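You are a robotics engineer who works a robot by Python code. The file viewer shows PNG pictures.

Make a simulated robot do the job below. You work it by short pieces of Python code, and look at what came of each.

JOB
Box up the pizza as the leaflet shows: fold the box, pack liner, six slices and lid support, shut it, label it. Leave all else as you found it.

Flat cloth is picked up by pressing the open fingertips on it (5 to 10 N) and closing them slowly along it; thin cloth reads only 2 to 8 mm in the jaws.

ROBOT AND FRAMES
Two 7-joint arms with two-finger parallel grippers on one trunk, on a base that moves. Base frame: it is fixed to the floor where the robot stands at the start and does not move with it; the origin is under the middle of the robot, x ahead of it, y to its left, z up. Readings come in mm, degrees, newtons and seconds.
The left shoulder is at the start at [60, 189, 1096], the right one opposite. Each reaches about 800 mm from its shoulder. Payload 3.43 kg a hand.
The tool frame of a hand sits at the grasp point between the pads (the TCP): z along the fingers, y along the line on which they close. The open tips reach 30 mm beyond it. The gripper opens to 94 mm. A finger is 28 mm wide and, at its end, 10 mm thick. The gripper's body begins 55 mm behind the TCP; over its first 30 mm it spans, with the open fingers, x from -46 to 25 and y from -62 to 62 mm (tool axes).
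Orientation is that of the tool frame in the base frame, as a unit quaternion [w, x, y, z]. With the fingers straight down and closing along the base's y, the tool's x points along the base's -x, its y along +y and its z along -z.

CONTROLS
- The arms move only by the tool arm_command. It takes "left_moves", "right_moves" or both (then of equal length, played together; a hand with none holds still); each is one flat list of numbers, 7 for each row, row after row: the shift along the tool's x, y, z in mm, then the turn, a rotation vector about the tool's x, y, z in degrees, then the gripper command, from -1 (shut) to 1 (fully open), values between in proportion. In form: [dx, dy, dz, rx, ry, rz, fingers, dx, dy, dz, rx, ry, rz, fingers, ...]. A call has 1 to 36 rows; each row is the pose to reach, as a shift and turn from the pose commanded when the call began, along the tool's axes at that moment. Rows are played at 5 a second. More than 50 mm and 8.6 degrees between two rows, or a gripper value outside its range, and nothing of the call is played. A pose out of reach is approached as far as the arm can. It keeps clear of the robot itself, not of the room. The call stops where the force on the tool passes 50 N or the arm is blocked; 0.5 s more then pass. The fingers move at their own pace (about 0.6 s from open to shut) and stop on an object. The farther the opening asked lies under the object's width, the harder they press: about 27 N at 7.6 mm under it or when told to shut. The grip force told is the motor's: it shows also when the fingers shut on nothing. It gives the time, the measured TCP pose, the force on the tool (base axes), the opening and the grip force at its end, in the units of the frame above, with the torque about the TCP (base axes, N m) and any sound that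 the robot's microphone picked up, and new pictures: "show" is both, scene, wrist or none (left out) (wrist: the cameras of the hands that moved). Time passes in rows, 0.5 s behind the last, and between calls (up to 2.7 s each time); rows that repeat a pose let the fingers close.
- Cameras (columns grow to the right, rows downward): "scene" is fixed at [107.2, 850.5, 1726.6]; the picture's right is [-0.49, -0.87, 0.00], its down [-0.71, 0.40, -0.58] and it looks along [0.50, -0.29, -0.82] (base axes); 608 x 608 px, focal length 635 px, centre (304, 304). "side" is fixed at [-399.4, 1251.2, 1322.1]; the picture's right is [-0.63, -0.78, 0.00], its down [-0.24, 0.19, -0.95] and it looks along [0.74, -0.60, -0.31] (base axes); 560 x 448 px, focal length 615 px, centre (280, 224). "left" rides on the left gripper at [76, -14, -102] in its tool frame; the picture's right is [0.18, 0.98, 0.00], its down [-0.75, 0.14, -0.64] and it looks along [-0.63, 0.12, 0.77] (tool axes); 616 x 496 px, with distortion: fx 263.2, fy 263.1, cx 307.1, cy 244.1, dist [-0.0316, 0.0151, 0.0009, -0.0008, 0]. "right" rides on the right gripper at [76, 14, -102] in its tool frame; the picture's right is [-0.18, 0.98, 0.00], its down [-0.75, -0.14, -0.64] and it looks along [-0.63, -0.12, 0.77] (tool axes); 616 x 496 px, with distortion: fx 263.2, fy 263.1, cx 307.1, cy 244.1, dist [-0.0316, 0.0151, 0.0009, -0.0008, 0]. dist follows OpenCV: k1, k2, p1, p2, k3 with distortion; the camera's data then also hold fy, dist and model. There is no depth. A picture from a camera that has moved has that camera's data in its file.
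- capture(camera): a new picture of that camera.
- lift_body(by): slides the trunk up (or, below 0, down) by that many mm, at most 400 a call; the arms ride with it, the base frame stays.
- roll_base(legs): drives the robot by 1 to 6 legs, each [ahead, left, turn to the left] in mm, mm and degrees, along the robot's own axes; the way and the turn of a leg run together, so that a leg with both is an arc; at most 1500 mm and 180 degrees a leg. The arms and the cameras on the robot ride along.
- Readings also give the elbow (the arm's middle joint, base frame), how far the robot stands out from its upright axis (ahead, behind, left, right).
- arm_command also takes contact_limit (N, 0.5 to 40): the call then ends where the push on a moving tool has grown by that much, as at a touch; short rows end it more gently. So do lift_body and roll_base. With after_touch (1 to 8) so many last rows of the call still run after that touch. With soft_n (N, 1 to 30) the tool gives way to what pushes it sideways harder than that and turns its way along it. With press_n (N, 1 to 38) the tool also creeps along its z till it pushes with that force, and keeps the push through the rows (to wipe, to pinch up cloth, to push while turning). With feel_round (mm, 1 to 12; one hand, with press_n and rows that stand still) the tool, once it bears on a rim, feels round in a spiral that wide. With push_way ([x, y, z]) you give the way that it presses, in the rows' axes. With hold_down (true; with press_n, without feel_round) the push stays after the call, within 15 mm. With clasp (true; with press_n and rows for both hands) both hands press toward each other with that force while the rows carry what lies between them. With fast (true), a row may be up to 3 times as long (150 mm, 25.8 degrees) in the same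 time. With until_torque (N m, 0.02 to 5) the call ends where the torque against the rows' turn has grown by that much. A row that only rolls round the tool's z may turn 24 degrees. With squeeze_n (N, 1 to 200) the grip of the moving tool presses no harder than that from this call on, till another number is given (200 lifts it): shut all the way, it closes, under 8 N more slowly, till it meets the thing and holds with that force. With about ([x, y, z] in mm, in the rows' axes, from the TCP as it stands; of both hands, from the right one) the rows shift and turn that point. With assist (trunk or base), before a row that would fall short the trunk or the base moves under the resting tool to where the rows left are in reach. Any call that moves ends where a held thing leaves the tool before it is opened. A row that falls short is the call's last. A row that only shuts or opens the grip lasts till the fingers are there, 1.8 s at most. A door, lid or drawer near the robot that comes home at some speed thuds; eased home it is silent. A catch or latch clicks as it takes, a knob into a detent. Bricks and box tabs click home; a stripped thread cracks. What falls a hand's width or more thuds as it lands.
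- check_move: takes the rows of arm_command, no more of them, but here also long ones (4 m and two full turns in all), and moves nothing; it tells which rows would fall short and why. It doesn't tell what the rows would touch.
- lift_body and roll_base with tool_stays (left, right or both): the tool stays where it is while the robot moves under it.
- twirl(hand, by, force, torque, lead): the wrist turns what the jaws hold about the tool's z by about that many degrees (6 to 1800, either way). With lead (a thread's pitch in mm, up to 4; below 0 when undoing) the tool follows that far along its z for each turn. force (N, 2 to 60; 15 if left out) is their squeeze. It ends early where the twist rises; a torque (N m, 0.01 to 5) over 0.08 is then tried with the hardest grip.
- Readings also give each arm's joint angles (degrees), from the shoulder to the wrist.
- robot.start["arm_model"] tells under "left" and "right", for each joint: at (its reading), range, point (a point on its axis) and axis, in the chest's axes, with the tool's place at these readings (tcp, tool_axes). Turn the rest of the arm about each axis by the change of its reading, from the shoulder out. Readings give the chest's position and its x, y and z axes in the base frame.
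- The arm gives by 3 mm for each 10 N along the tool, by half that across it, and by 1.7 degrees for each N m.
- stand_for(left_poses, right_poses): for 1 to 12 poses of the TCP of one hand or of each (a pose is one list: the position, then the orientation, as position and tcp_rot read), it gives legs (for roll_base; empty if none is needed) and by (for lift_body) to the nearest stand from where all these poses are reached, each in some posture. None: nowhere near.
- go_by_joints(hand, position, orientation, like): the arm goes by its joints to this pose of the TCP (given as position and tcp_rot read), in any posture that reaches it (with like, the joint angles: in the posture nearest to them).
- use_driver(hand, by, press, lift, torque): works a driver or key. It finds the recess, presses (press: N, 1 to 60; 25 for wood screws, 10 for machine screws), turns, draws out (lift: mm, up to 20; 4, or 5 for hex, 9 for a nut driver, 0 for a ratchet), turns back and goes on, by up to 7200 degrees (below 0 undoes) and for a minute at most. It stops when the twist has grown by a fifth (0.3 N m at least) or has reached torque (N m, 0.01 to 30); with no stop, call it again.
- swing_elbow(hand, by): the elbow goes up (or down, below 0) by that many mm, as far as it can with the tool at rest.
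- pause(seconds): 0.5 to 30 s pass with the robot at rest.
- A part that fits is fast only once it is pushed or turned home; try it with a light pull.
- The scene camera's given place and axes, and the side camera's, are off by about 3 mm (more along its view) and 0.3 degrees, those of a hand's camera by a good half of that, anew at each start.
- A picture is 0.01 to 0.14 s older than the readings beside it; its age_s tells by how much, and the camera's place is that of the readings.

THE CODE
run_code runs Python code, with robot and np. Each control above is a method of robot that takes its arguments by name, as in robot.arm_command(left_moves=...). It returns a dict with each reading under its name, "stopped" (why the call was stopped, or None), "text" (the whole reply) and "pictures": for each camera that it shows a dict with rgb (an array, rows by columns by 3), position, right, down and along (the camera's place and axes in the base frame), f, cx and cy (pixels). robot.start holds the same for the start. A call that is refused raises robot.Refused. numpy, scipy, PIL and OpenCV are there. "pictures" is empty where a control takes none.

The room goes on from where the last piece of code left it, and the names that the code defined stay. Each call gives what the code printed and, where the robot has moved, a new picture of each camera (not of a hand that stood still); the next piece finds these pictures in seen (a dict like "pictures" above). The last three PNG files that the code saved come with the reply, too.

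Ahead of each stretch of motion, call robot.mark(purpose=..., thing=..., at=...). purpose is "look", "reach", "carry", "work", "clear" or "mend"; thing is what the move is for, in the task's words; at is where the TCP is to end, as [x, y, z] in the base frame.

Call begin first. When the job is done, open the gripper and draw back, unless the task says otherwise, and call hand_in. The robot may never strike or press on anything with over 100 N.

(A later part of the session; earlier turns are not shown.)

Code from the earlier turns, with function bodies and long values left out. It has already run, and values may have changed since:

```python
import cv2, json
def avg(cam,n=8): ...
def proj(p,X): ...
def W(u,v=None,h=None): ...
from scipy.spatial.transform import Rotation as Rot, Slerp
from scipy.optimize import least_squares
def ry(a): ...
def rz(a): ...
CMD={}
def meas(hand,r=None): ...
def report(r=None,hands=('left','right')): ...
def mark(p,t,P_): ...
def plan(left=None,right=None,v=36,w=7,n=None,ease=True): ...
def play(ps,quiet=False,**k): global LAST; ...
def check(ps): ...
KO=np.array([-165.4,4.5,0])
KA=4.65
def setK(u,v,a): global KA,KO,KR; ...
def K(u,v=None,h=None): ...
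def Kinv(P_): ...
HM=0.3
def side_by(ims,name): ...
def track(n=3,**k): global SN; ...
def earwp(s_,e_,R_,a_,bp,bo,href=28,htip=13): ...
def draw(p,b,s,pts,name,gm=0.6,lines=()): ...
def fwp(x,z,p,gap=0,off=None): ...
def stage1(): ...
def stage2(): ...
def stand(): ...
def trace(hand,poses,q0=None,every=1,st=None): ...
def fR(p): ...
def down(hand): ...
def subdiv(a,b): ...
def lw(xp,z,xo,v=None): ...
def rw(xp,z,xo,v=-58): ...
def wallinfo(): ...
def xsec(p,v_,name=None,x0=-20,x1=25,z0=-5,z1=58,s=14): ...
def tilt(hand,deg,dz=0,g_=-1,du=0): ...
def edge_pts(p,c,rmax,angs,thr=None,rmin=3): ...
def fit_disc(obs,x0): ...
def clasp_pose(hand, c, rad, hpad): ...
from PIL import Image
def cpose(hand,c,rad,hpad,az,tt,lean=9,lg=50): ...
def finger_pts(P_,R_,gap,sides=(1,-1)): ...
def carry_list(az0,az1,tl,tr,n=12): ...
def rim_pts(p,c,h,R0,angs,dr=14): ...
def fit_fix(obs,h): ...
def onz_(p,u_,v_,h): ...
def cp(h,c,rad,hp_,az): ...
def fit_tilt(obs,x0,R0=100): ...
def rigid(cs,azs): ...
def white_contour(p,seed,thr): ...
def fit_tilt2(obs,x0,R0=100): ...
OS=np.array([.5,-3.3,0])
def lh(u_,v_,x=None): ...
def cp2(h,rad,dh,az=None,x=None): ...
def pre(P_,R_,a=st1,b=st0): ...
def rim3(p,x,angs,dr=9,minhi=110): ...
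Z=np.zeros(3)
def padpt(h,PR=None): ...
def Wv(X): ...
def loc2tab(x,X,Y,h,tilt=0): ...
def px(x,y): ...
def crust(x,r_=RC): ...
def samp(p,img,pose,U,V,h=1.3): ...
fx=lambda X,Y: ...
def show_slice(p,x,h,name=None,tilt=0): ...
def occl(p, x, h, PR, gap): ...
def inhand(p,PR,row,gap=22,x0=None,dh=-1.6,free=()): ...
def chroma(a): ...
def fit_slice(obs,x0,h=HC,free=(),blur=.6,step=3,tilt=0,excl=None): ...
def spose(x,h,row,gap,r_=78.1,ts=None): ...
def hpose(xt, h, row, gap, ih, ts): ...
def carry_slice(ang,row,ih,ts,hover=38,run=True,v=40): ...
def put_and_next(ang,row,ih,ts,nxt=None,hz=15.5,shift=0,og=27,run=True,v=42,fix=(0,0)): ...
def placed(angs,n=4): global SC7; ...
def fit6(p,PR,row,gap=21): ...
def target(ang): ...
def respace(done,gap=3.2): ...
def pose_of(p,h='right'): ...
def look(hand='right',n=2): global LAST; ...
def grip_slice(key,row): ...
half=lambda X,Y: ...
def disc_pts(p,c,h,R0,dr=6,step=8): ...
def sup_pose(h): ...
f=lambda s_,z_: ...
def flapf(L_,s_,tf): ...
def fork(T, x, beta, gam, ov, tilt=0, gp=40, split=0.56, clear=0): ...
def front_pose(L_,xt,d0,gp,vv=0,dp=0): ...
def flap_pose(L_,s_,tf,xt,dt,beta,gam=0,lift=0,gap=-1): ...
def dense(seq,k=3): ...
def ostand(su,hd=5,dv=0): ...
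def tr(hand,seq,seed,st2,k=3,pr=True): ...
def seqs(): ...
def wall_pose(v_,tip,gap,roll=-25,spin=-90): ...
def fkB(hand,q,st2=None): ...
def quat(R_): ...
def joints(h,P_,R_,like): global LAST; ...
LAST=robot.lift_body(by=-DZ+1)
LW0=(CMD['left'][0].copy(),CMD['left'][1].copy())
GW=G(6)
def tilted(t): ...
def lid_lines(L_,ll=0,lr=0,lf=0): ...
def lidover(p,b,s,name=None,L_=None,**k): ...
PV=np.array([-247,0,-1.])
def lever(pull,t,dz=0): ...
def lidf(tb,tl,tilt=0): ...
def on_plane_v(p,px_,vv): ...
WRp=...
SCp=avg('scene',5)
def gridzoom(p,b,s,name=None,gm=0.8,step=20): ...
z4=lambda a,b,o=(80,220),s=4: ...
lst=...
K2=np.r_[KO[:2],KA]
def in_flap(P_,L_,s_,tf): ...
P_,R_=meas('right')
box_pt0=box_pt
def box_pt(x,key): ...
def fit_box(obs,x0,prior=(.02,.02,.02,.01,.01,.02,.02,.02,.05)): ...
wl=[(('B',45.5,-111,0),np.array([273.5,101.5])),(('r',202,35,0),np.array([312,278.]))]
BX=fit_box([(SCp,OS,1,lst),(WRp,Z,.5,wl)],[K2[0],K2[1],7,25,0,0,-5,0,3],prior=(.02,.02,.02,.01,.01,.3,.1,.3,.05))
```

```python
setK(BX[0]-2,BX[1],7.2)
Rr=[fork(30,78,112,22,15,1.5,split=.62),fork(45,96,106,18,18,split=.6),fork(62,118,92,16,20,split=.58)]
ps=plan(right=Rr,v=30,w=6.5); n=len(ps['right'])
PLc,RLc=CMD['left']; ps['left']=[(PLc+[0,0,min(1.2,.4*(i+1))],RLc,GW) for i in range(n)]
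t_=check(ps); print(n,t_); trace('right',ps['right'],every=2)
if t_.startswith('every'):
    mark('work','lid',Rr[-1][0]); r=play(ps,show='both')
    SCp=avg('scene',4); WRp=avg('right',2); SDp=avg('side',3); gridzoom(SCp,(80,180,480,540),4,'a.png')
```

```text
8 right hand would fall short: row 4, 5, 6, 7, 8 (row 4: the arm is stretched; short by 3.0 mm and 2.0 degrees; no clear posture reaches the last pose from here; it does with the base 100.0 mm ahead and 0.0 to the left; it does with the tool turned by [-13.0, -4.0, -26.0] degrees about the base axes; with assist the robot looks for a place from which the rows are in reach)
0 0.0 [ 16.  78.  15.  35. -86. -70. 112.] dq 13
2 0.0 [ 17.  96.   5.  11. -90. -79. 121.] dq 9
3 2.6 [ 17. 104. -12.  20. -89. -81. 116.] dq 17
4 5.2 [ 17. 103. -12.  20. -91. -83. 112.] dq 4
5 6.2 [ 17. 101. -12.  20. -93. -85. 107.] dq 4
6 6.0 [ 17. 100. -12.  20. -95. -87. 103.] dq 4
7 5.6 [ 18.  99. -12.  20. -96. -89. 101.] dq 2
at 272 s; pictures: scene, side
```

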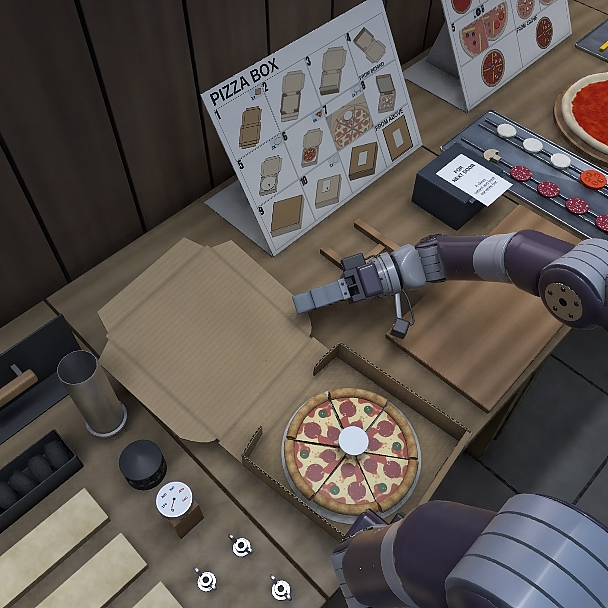

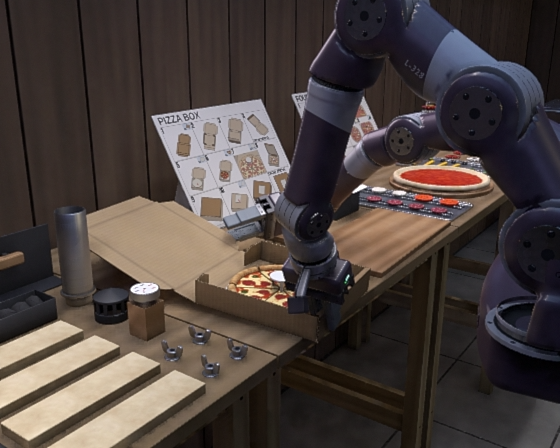

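```python
Rr=[fork(30,78,116,23,15,1.5,split=.62),fork(46,97,114,20,18,split=.6),fork(66,124,102,19,21,split=.58)]
ps=plan(right=Rr,v=30,w=6.5); n=len(ps['right'])
ps['left']=[(PLc+[0,0,min(1.2,.4*(i+1))],RLc,GW) for i in range(n)]
t_=check(ps); print(n,t_); trace('right',ps['right'],every=2)
if t_.startswith('every'):
    mark('work','lid',Rr[-1][0]); r=play(ps,show='both')
    SCp=avg('scene',4); WRp=avg('right',2); SDp=avg('side',3); gridzoom(SCp,(100,160,480,540),4,'a.png')
```

```text
7 every row is in reach
0 0.0 [ 16.  78.  15.  36. -84. -70. 113.] dq 13
2 0.0 [ 16.  83.  15.  27. -80. -77. 105.] dq 5
4 0.0 [ 17.  82.  15.  24. -82. -83.  95.] dq 5
6 0.0 [ 17.  78.  15.  28. -85. -86.  85.] dq 3
t 274.0 stopped: None ["left joints allow a turn about the tool's z of: [230.0, -140.0]", "right joints allow a turn about the tool's z of: [90.0, -270.0]", 'stops so far: 1, the hardest at 52 N']
  left tcp [-268.3   53.8   42.4] tip [-266.2   41.1   15.3] z [0.07, -0.42, -0.9] F [-0.8  1.2 -1.8] T [-0.29, -0.34, 0.26] gap 13.9 grip 20.3 | cmd-meas [-0.3  2.1 -0.9] 0.7
  right tcp [  56.8 -130.9  144.6] tip [  64.6 -101.9  146. ] z [0.26, 0.96, 0.05] F [ 0.9 -1.3 -2.6] T [-0.03, 0.06, -0.07] gap 40.7 grip 1.0 | cmd-meas [-1.5  2.3  0.6] 0.1
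at 274 s; pictures: scene, right, side, a.png
```

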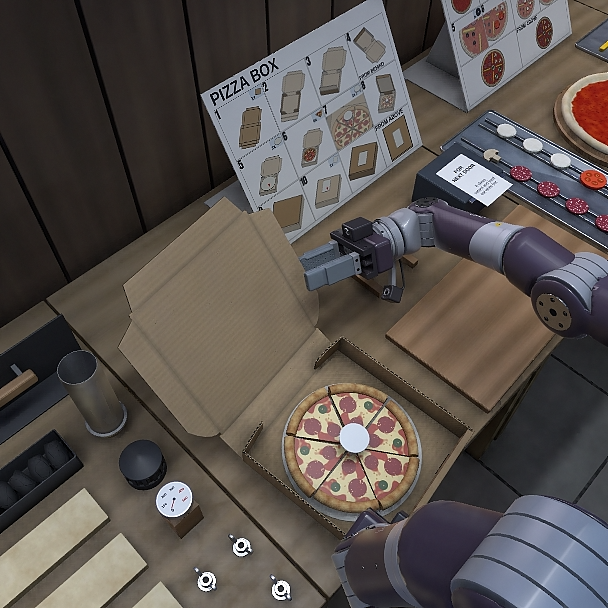

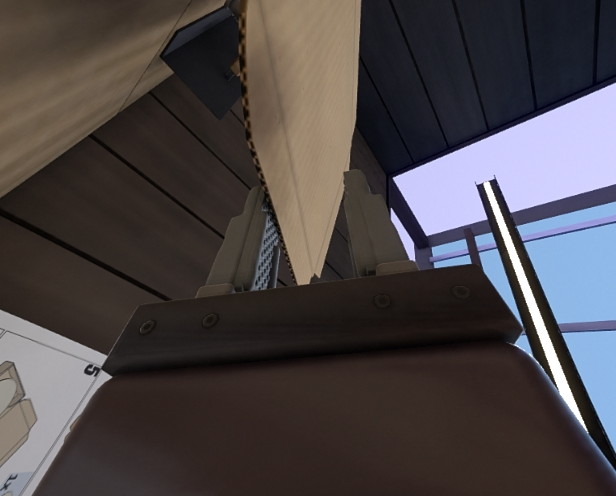

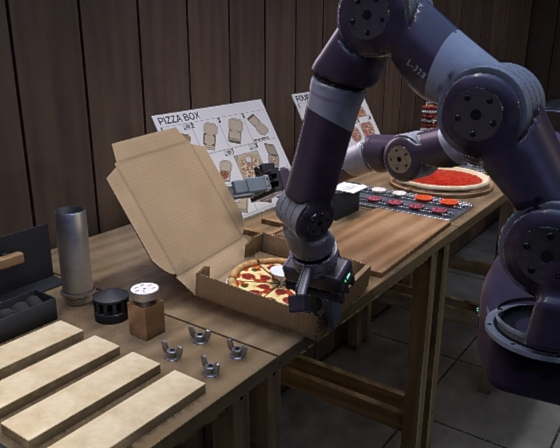

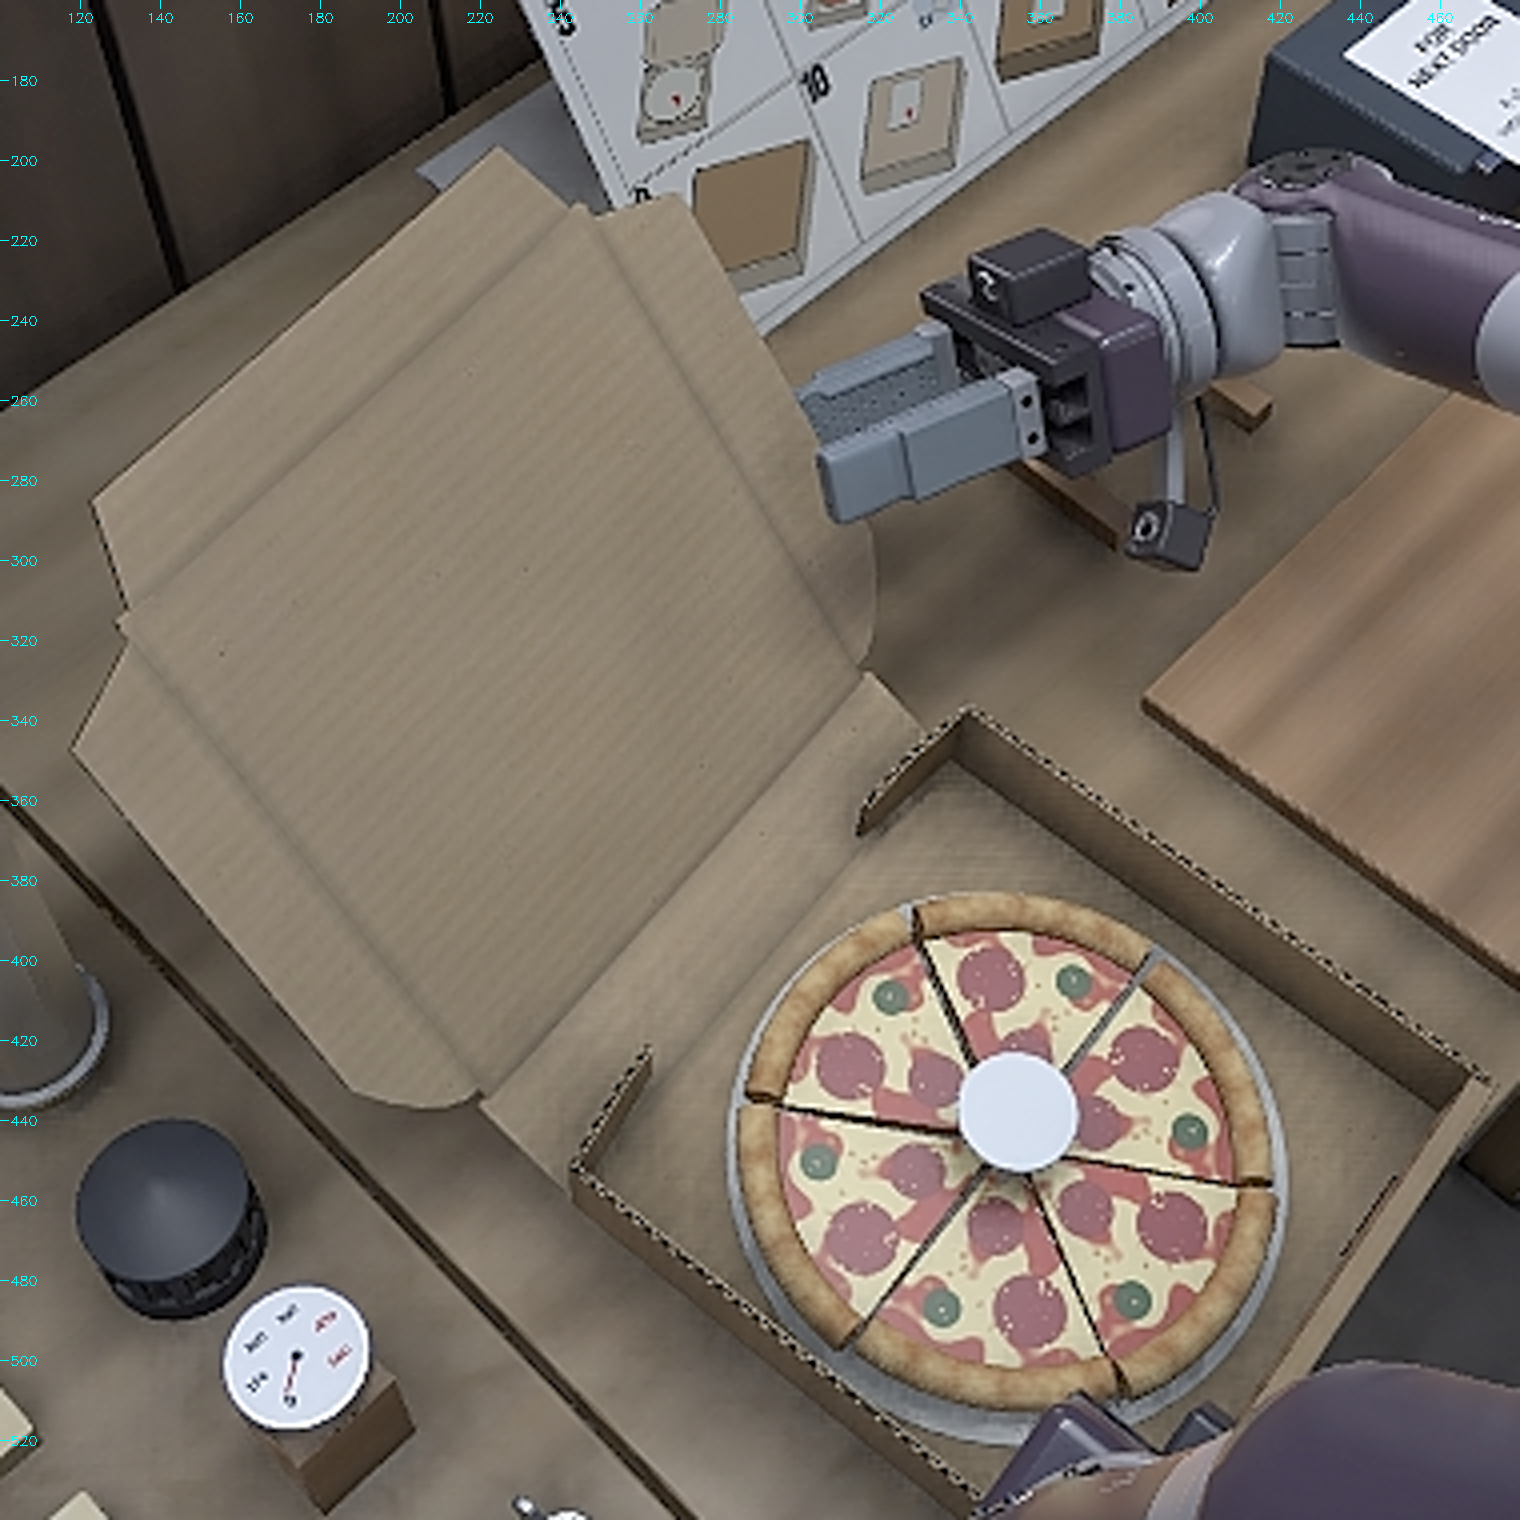

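```python
o_=(100,160)
lst=[(('L',222.5,-107.5,1),z4(580,203,o_)),(('L',222.5,107.5,1),z4(117,624,o_)),(('F',35,-91,1),z4(498,147,o_)),(('F',35,91,1),z4(92,501,o_)),(('r',202,35,1),z4(678,194,o_)),(('l',202,35,1),z4(71,750,o_)),
     (('B',45.5,-111,1),z4(868,671,o_)),(('B',45.5,111,1),z4(481,1103,o_)),(('T',113.5,-112,43),z4(969,708,o_)),(('T',113.5,112,43),z4(576,1166,o_)),(('T',-113.5,-112,43),z4(1482,1074,o_))]
BX=fit_box([(SCp,OS,1,lst)],[KO[0],KO[1],7,25,30,0,-5,0,3],prior=(.05,.05,.02,.01,.01,.3,.1,.3,.05))
P_,R_=meas('right'); K3=np.r_[KO[:2],KA]; setK(*BX[:3]); print([in_flap(P_+R_@[x_,-20,30],lidf(*BX[3:5],BX[8]),-1,BX[6]).round(1) for x_ in(-14,14)])
a=gridzoom(SDp,(150,220,380,345),7); Image.fromarray(a).save('a.png')
WLp=avg('left',3); gridzoom(WLp,(260,100,616,330),4,'b.png',gm=.6)
```

```text
box [-138.8  -11.8    7.5   25.6   24.    -1.     3.9    0.9    7.4] res [0.2 0.4 0.3 0.  0.3 0.3 0.2 0.4 0.9 0.8 1.4]
[array([111.5,  20.2,  -0.9]), array([84.6, 13.6, -4.8])]
at 274 s; pictures: a.png, b.png
```

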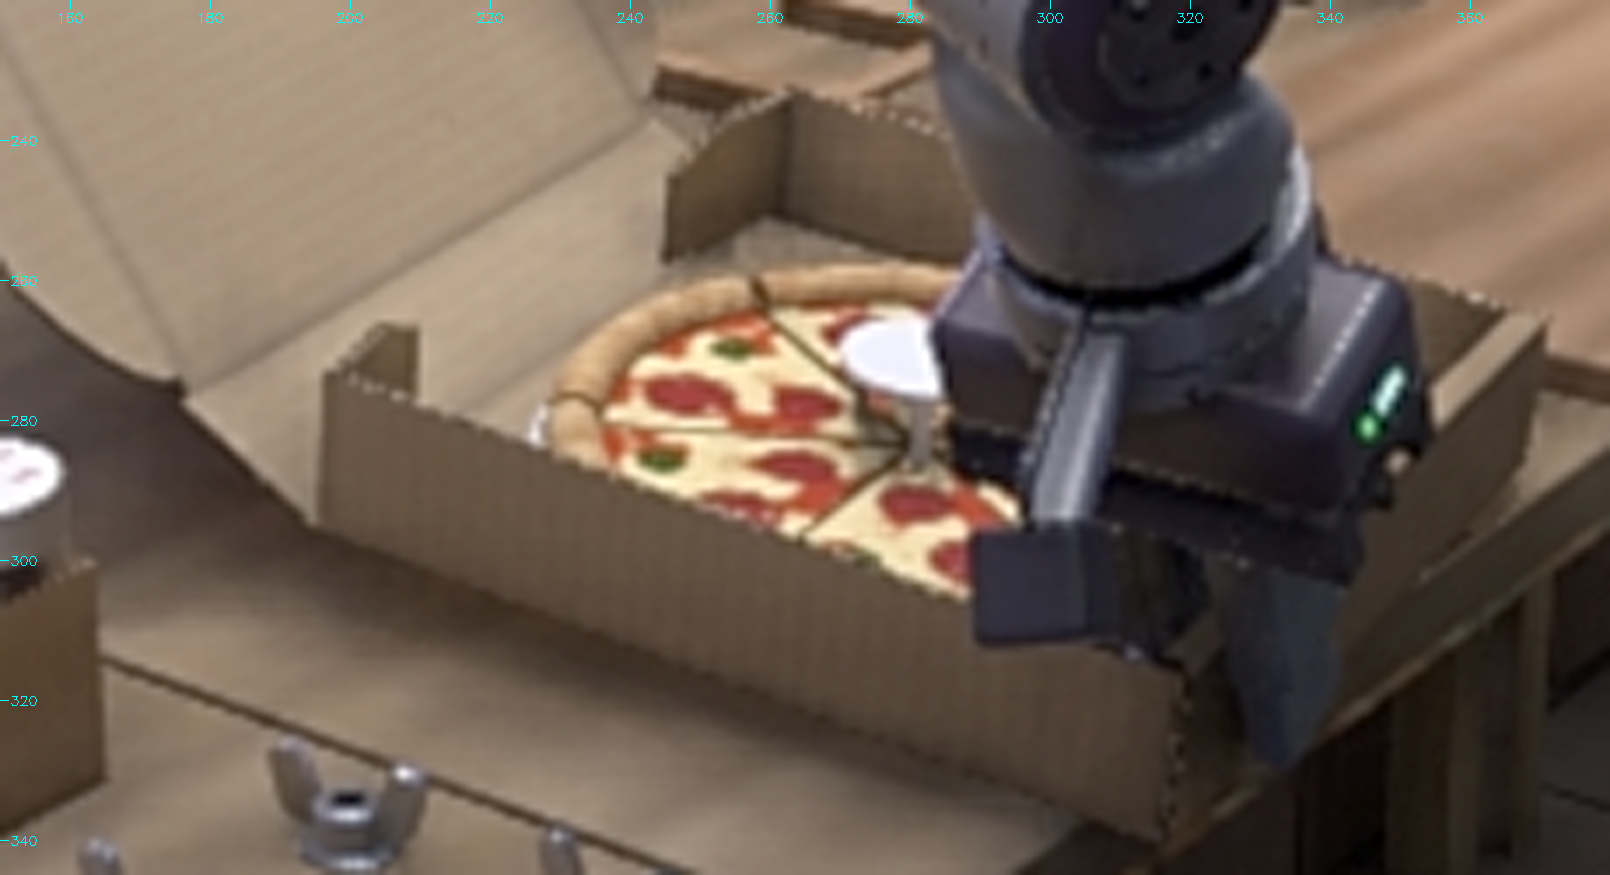

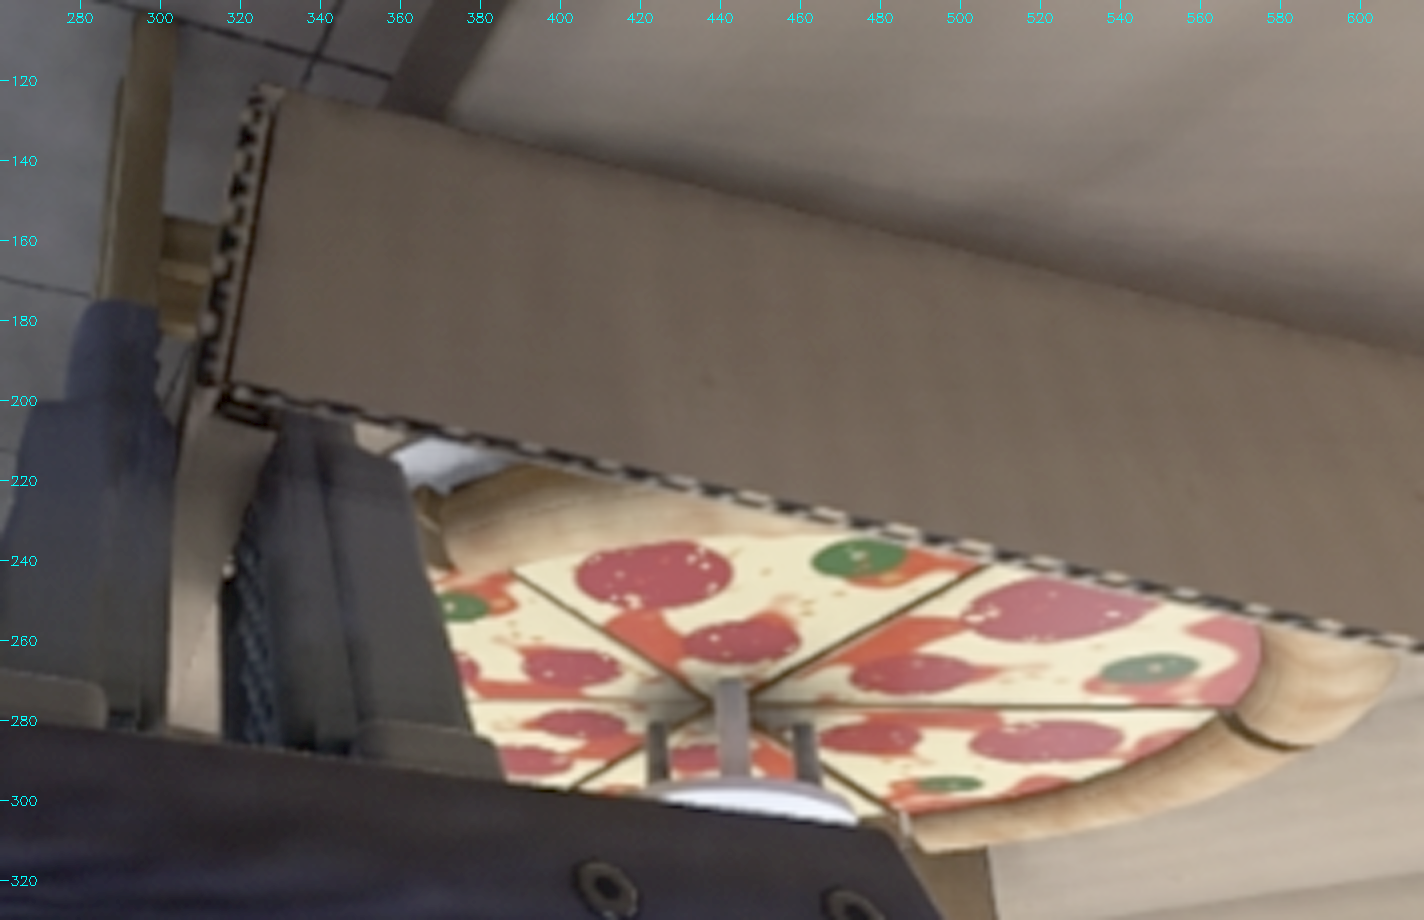

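```python
Ka=np.array([-140.5,-11.3,7.3]); Kb=np.array([-109.5,-7.5,6.5]); PLc,RLc=CMD['left']; PLe=LW0[0]+KR[:,0]*3+[0,0,-.3]; slL=Slerp([0,1],Rot.from_matrix([RLc,LW0[1]]))
keys=[(68,4,101,93,17,20,0),(88,1,107,78,14,20,.1),(104,0,122,58,10,18,.55),(116,0,150,36,5,15,.95),(123,0,175,18,0,12.5,1)]
Rr=[];Ll=[]
for T,tau,x_,b_,g_,ov,s_ in keys:
    setK(*(Ka*(1-s_)+Kb*s_)); Rr.append(fork(T,x_,b_,g_,ov,tau,split=.55+.07*(T-50)/73)); Ll.append((PLc*(1-s_)+PLe*s_-[0,0,1.2*(1-s_)],slL(s_).as_matrix(),GW))
prev=CMD['right']; dts=[]
for p_ in Rr: dts.append(max(np.linalg.norm(p_[0]-prev[0])/32,np.degrees(Rot.from_matrix(prev[1].T@p_[1]).magnitude())/7)); prev=p_
ps=plan(right=[p_+(d_,) for p_,d_ in zip(Rr,dts)],left=[p_+(d_,) for p_,d_ in zip(Ll,dts)]); n=len(ps['right'])
t_=check(ps); print(n,t_); trace('right',ps['right'],every=3)
if t_.startswith('every'):
    mark('work','lid',Rr[-1][0]); r=play(ps,show='both')
    SCp=avg('scene',4); WRp=avg('right',2); SDp=avg('side',3); L_=lidf(76,47)
    side_by([lidover(SCp,(180,180,480,540),3,None,L_),lidover(SDp,(150,80,400,350),4,None,L_)],'a.png')
```

```text
15 every row is in reach
0 0.0 [ 18.  76.  15.  31. -88. -88.  82.] dq 12
3 0.0 [ 19.  66.  15.  43. -99. -88.  61.] dq 8
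6 0.0 [  19.   53.   15.   60. -107.  -78.   41.] dq 6
9 0.0 [  17.   37.   15.   79. -113.  -61.   28.] dq 7
12 0.0 [  11.   20.   15.   98. -117.  -38.   26.] dq 8
t 277.3 stopped: None ["left joints allow a turn about the tool's z of: [220.0, -120.0]", "right joints allow a turn about the tool's z of: [130.0, -230.0]", 'stops so far: 1, the hardest at 52 N']
  left tcp [-230.1   60.3   41.2] tip [-229.1   47.8   13.9] z [0.04, -0.42, -0.91] F [-0.7  1.4  1.8] T [0.15, 0.0, 0.03] gap 13.2 grip 19.0 | cmd-meas [ 0.4 -0.4 -1.3] 0.4
  right tcp [ -94.6 -147.   204.7] tip [ -80.1 -136.   180.8] z [0.48, 0.37, -0.8] F [-0.1 -0.3  0.2] T [-0.02, 0.01, 0.05] gap 40.0 grip 0.5 | cmd-meas [0.8 1.1 0.4] 0.3
at 277 s; pictures: scene, right, left, side, a.png
```

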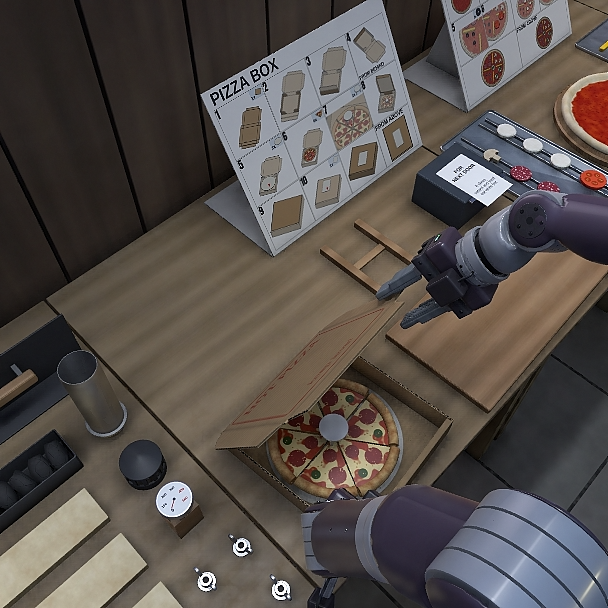

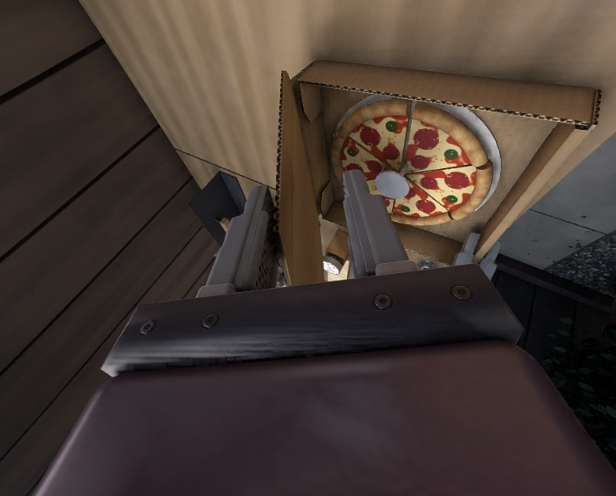

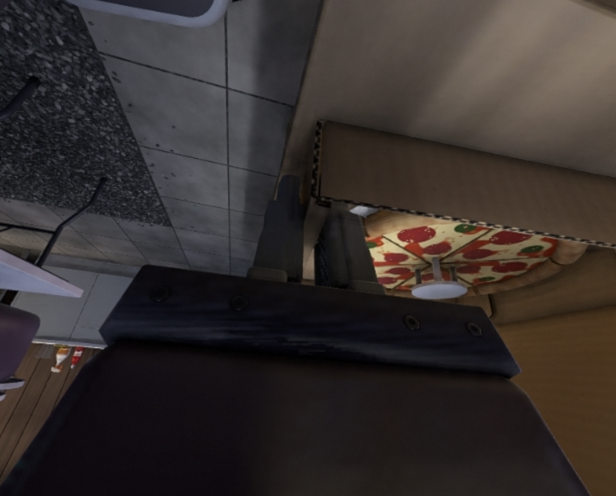

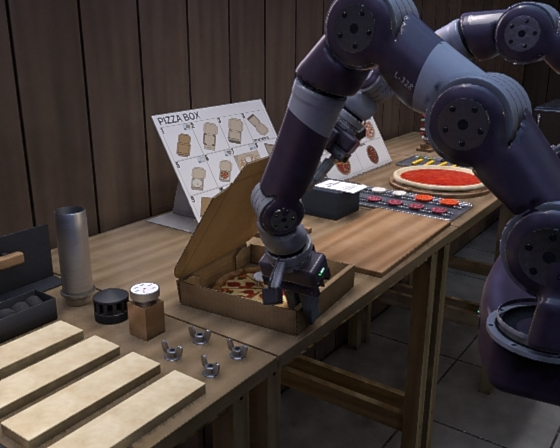

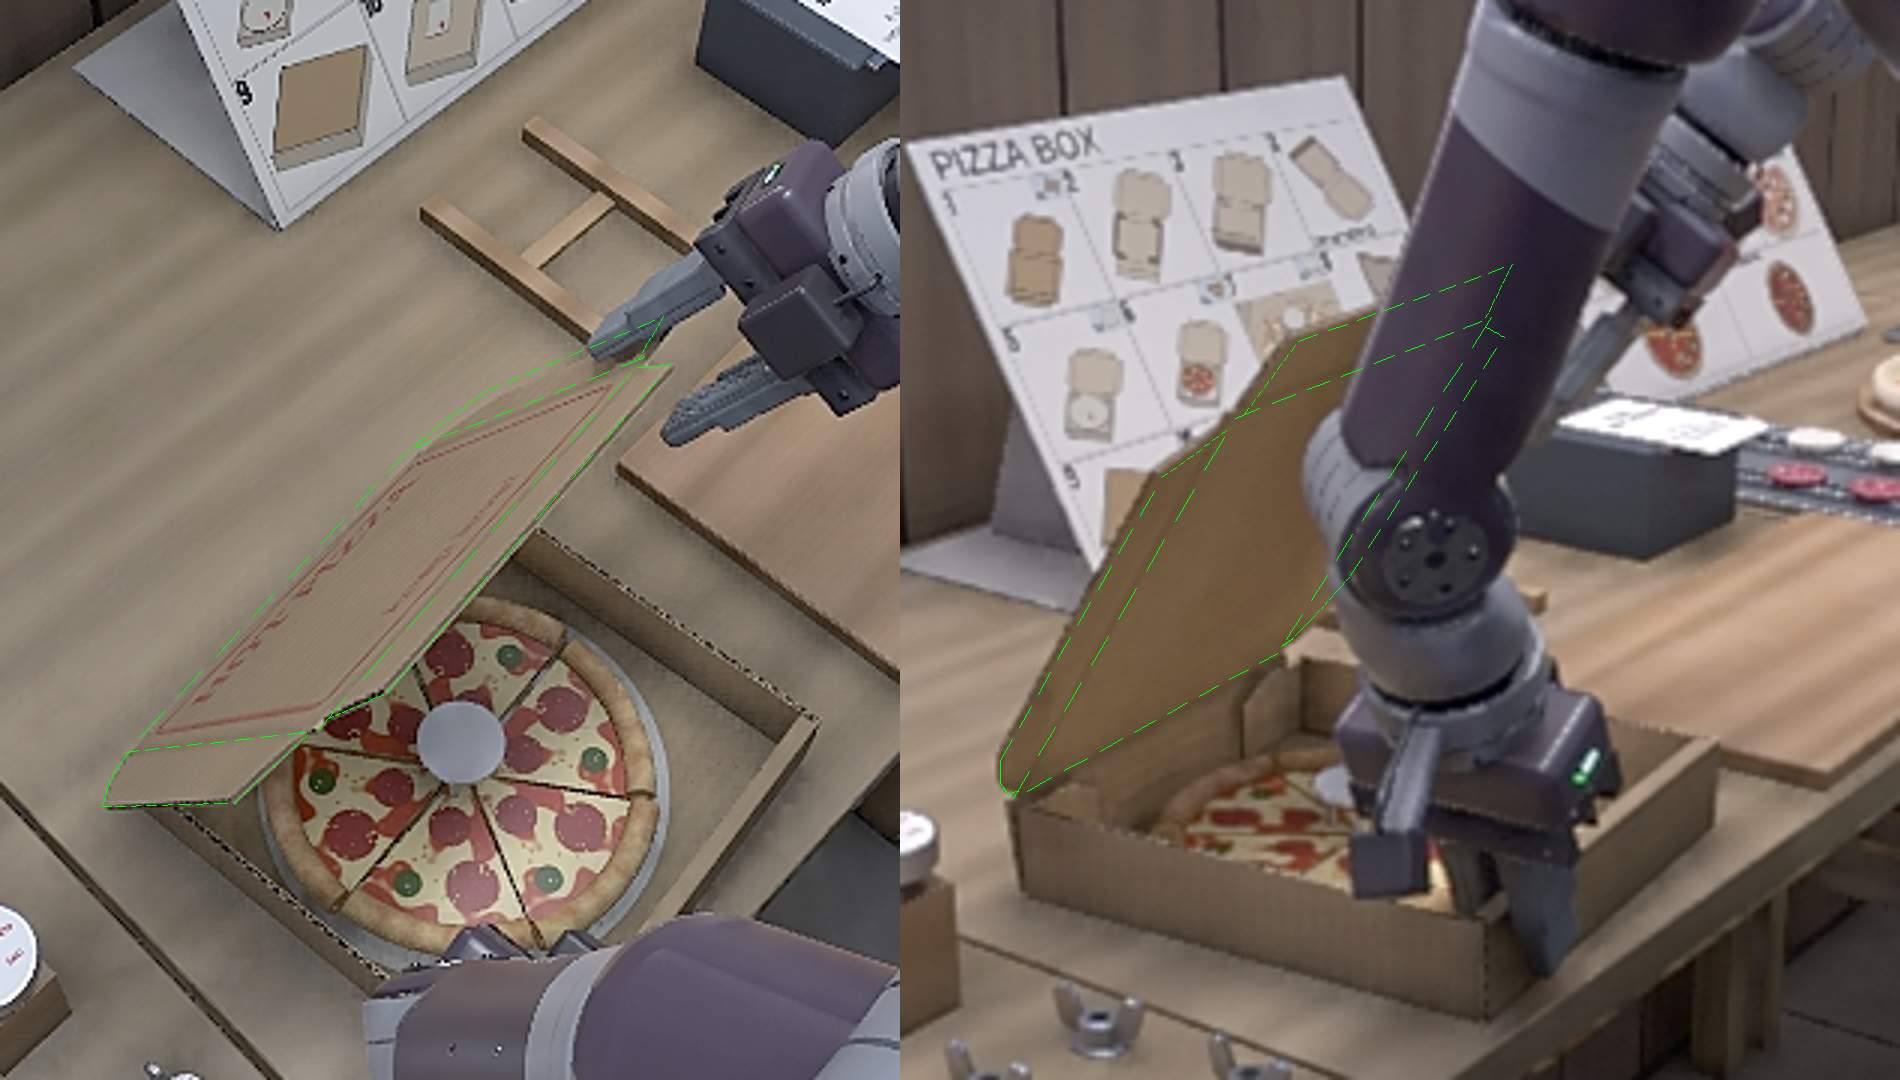

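```python
def tray_lines():
    return [np.array([K(*p_) for p_ in[(113.5,112,43),(-113.5,112,43),(-113.5,-112,43),(113.5,-112,43),(113.5,-112,0),(-113.5,-112,0),(-113.5,-112,43)]]),np.array([K(*p_) for p_ in[(113.5,112,43),(113.5,112,0),(-113.5,112,0),(-113.5,112,43)]])]
def boxover(p,b,s,name=None,L_=None,**k): return draw(p,b,s,[],name,0.65,lines=lid_lines(L_,**k)+tray_lines())
boxover(WRp,(200,40,616,300),4,'a.png',lidf(76,47),lr=15)
gridzoom(WRp,(220,50,400,300),5,'b.png',gm=.6)
```

```text
at 277 s; pictures: a.png, b.png
```

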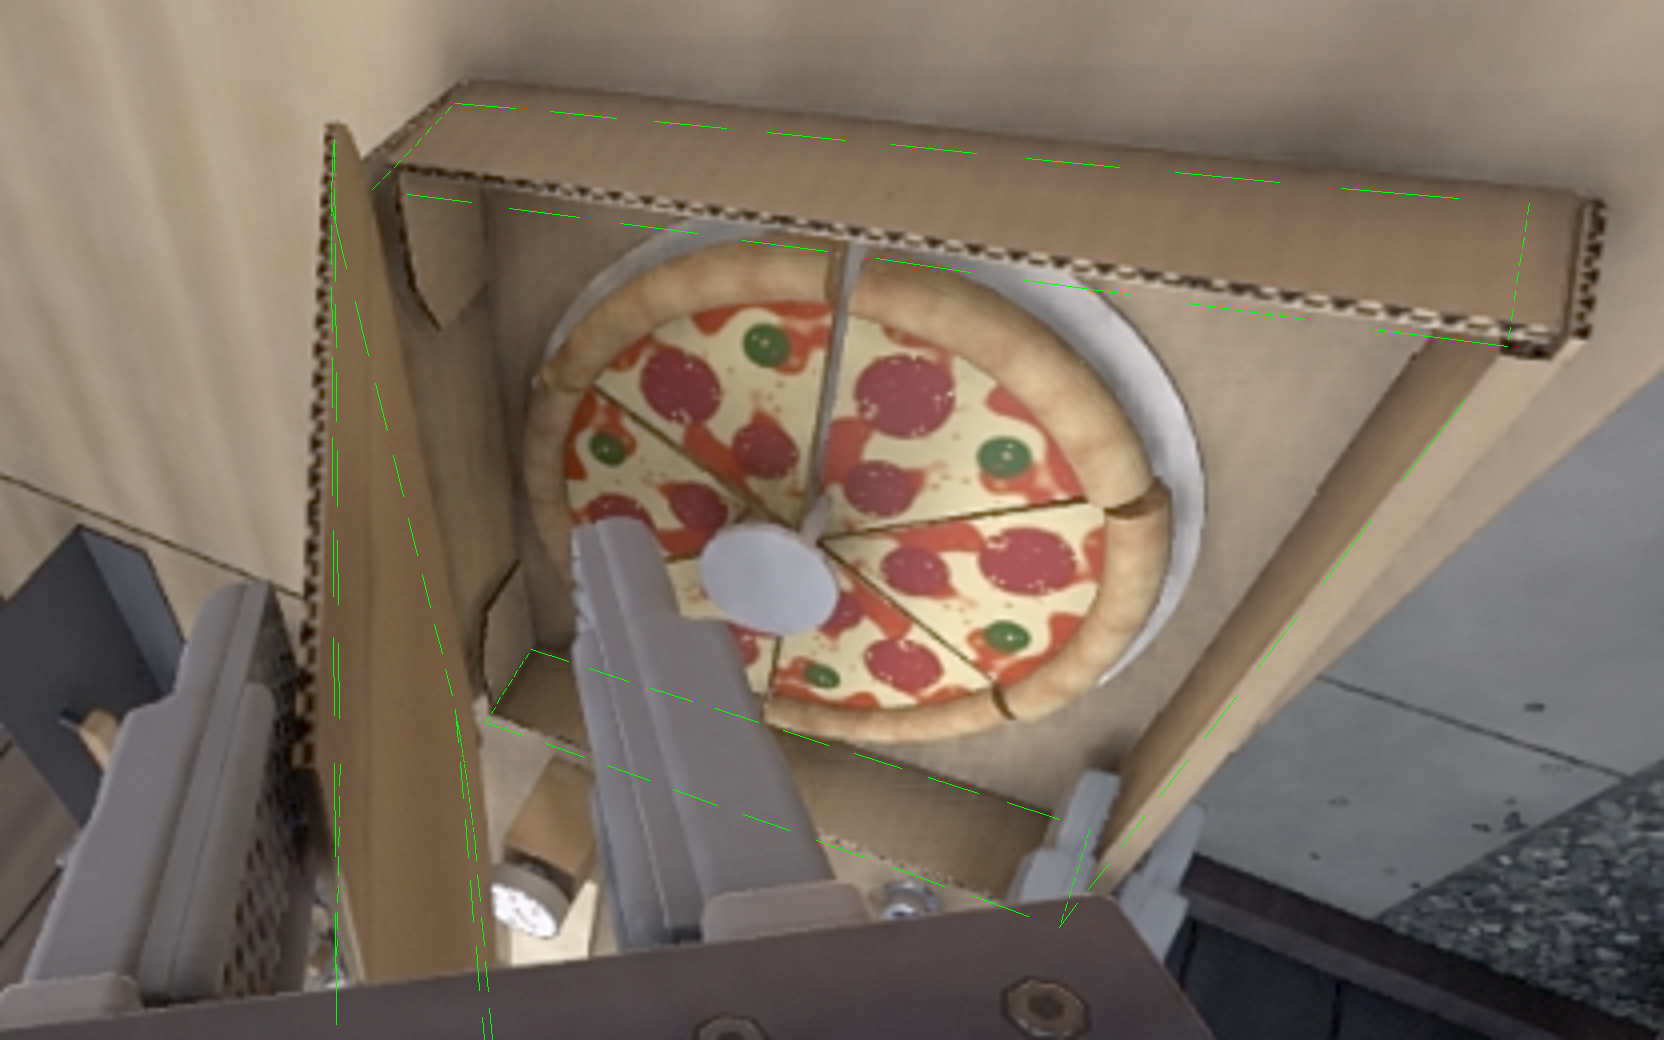

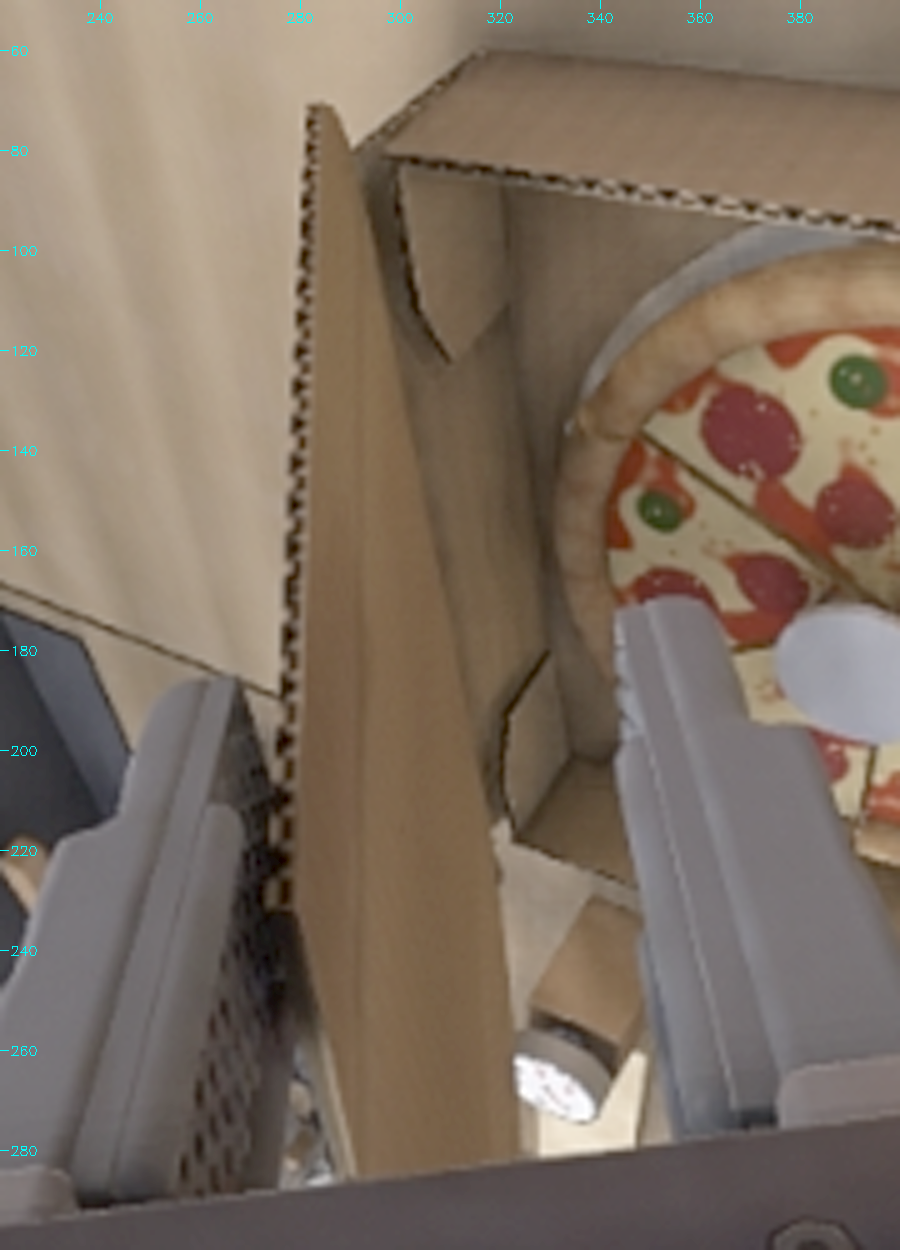

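```python
import inspect
SCp=avg('scene',8); SDp=avg('side',8); WRp=avg('right',4); WLp=avg('left',4)
Image.fromarray(np.hstack([SCp['rgb'],np.pad(SDp['rgb'],((0,160),(0,0),(0,0)))])).save('a.png')
Image.fromarray(cv2.resize(WRp['rgb'],None,fx=2,fy=2,interpolation=cv2.INTER_CUBIC)).save('b.png')
Image.fromarray(cv2.resize(WLp['rgb'],None,fx=2,fy=2,interpolation=cv2.INTER_CUBIC)).save('c.png')
report()
print(LAST['left_joint angles'],LAST['right_joint angles'])
```

```text
t 277.3 stopped: None ["left joints allow a turn about the tool's z of: [220.0, -120.0]", "right joints allow a turn about the tool's z of: [130.0, -230.0]", 'stops so far: 1, the hardest at 52 N']
  left tcp [-230.1   60.3   41.2] tip [-229.1   47.8   13.9] z [0.04, -0.42, -0.91] F [-0.7  1.4  1.8] T [0.15, 0.0, 0.03] gap 13.2 grip 19.0 | cmd-meas [ 0.4 -0.4 -1.3] 0.4
  right tcp [ -94.6 -147.   204.7] tip [ -80.1 -136.   180.8] z [0.48, 0.37, -0.8] F [-0.1 -0.3  0.2] T [-0.02, 0.01, 0.05] gap 40.0 grip 0.5 | cmd-meas [0.8 1.1 0.4] 0.3
[-7.1, 39.6, 3.0, 115.2, -127.0, -31.4, 46.0] [5.9, -18.2, 75.4, 58.9, -145.2, -37.2, 56.9]
at 277 s; pictures: a.png, b.png, c.png
```

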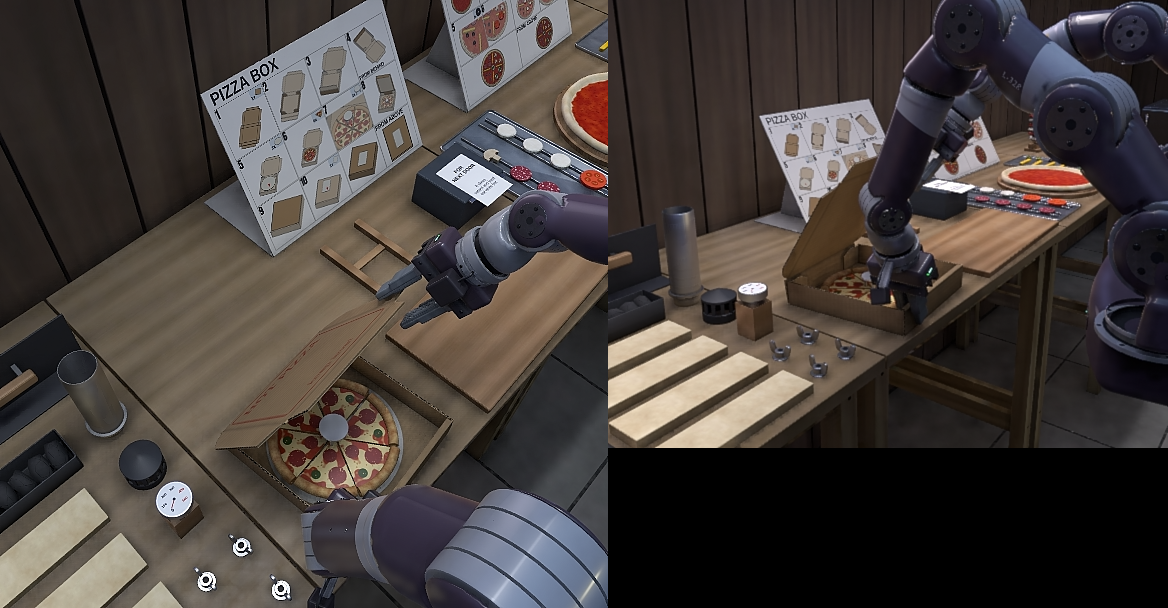

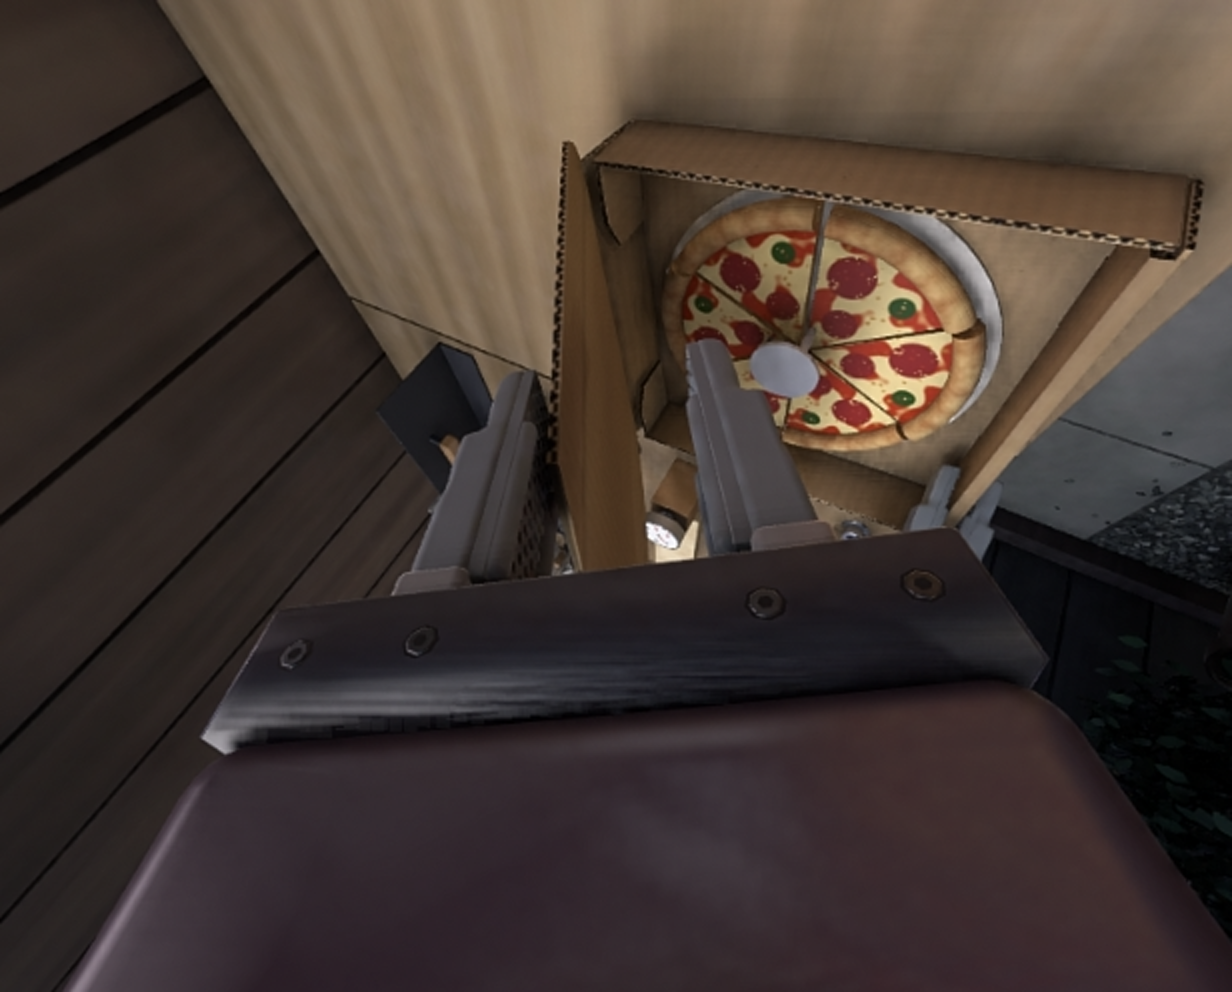

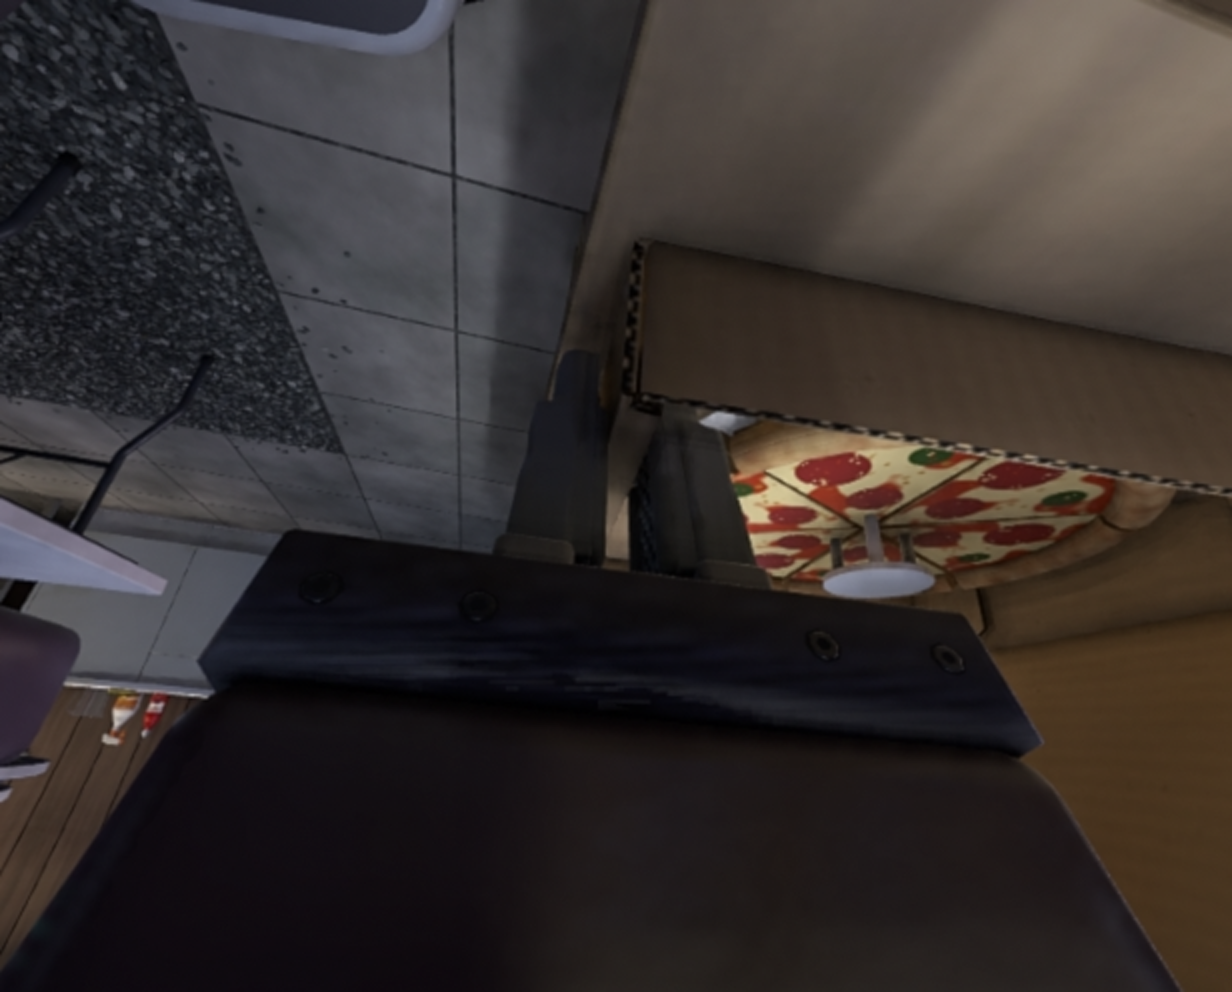

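```python
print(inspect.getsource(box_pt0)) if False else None
L0=lidf(76,47)
a=boxover(SCp,(200,280,470,550),4,None,L0,ll=0,lr=12,lf=0)
Image.fromarray(a).save('a.png')
boxover(WRp,(200,40,616,320),3,'b.png',L0,ll=0,lr=12,lf=0)
boxover(WLp,(200,60,616,400),3,'c.png',L0,ll=0,lr=12,lf=0)
```

```text
at 277 s; pictures: a.png, b.png, c.png
```

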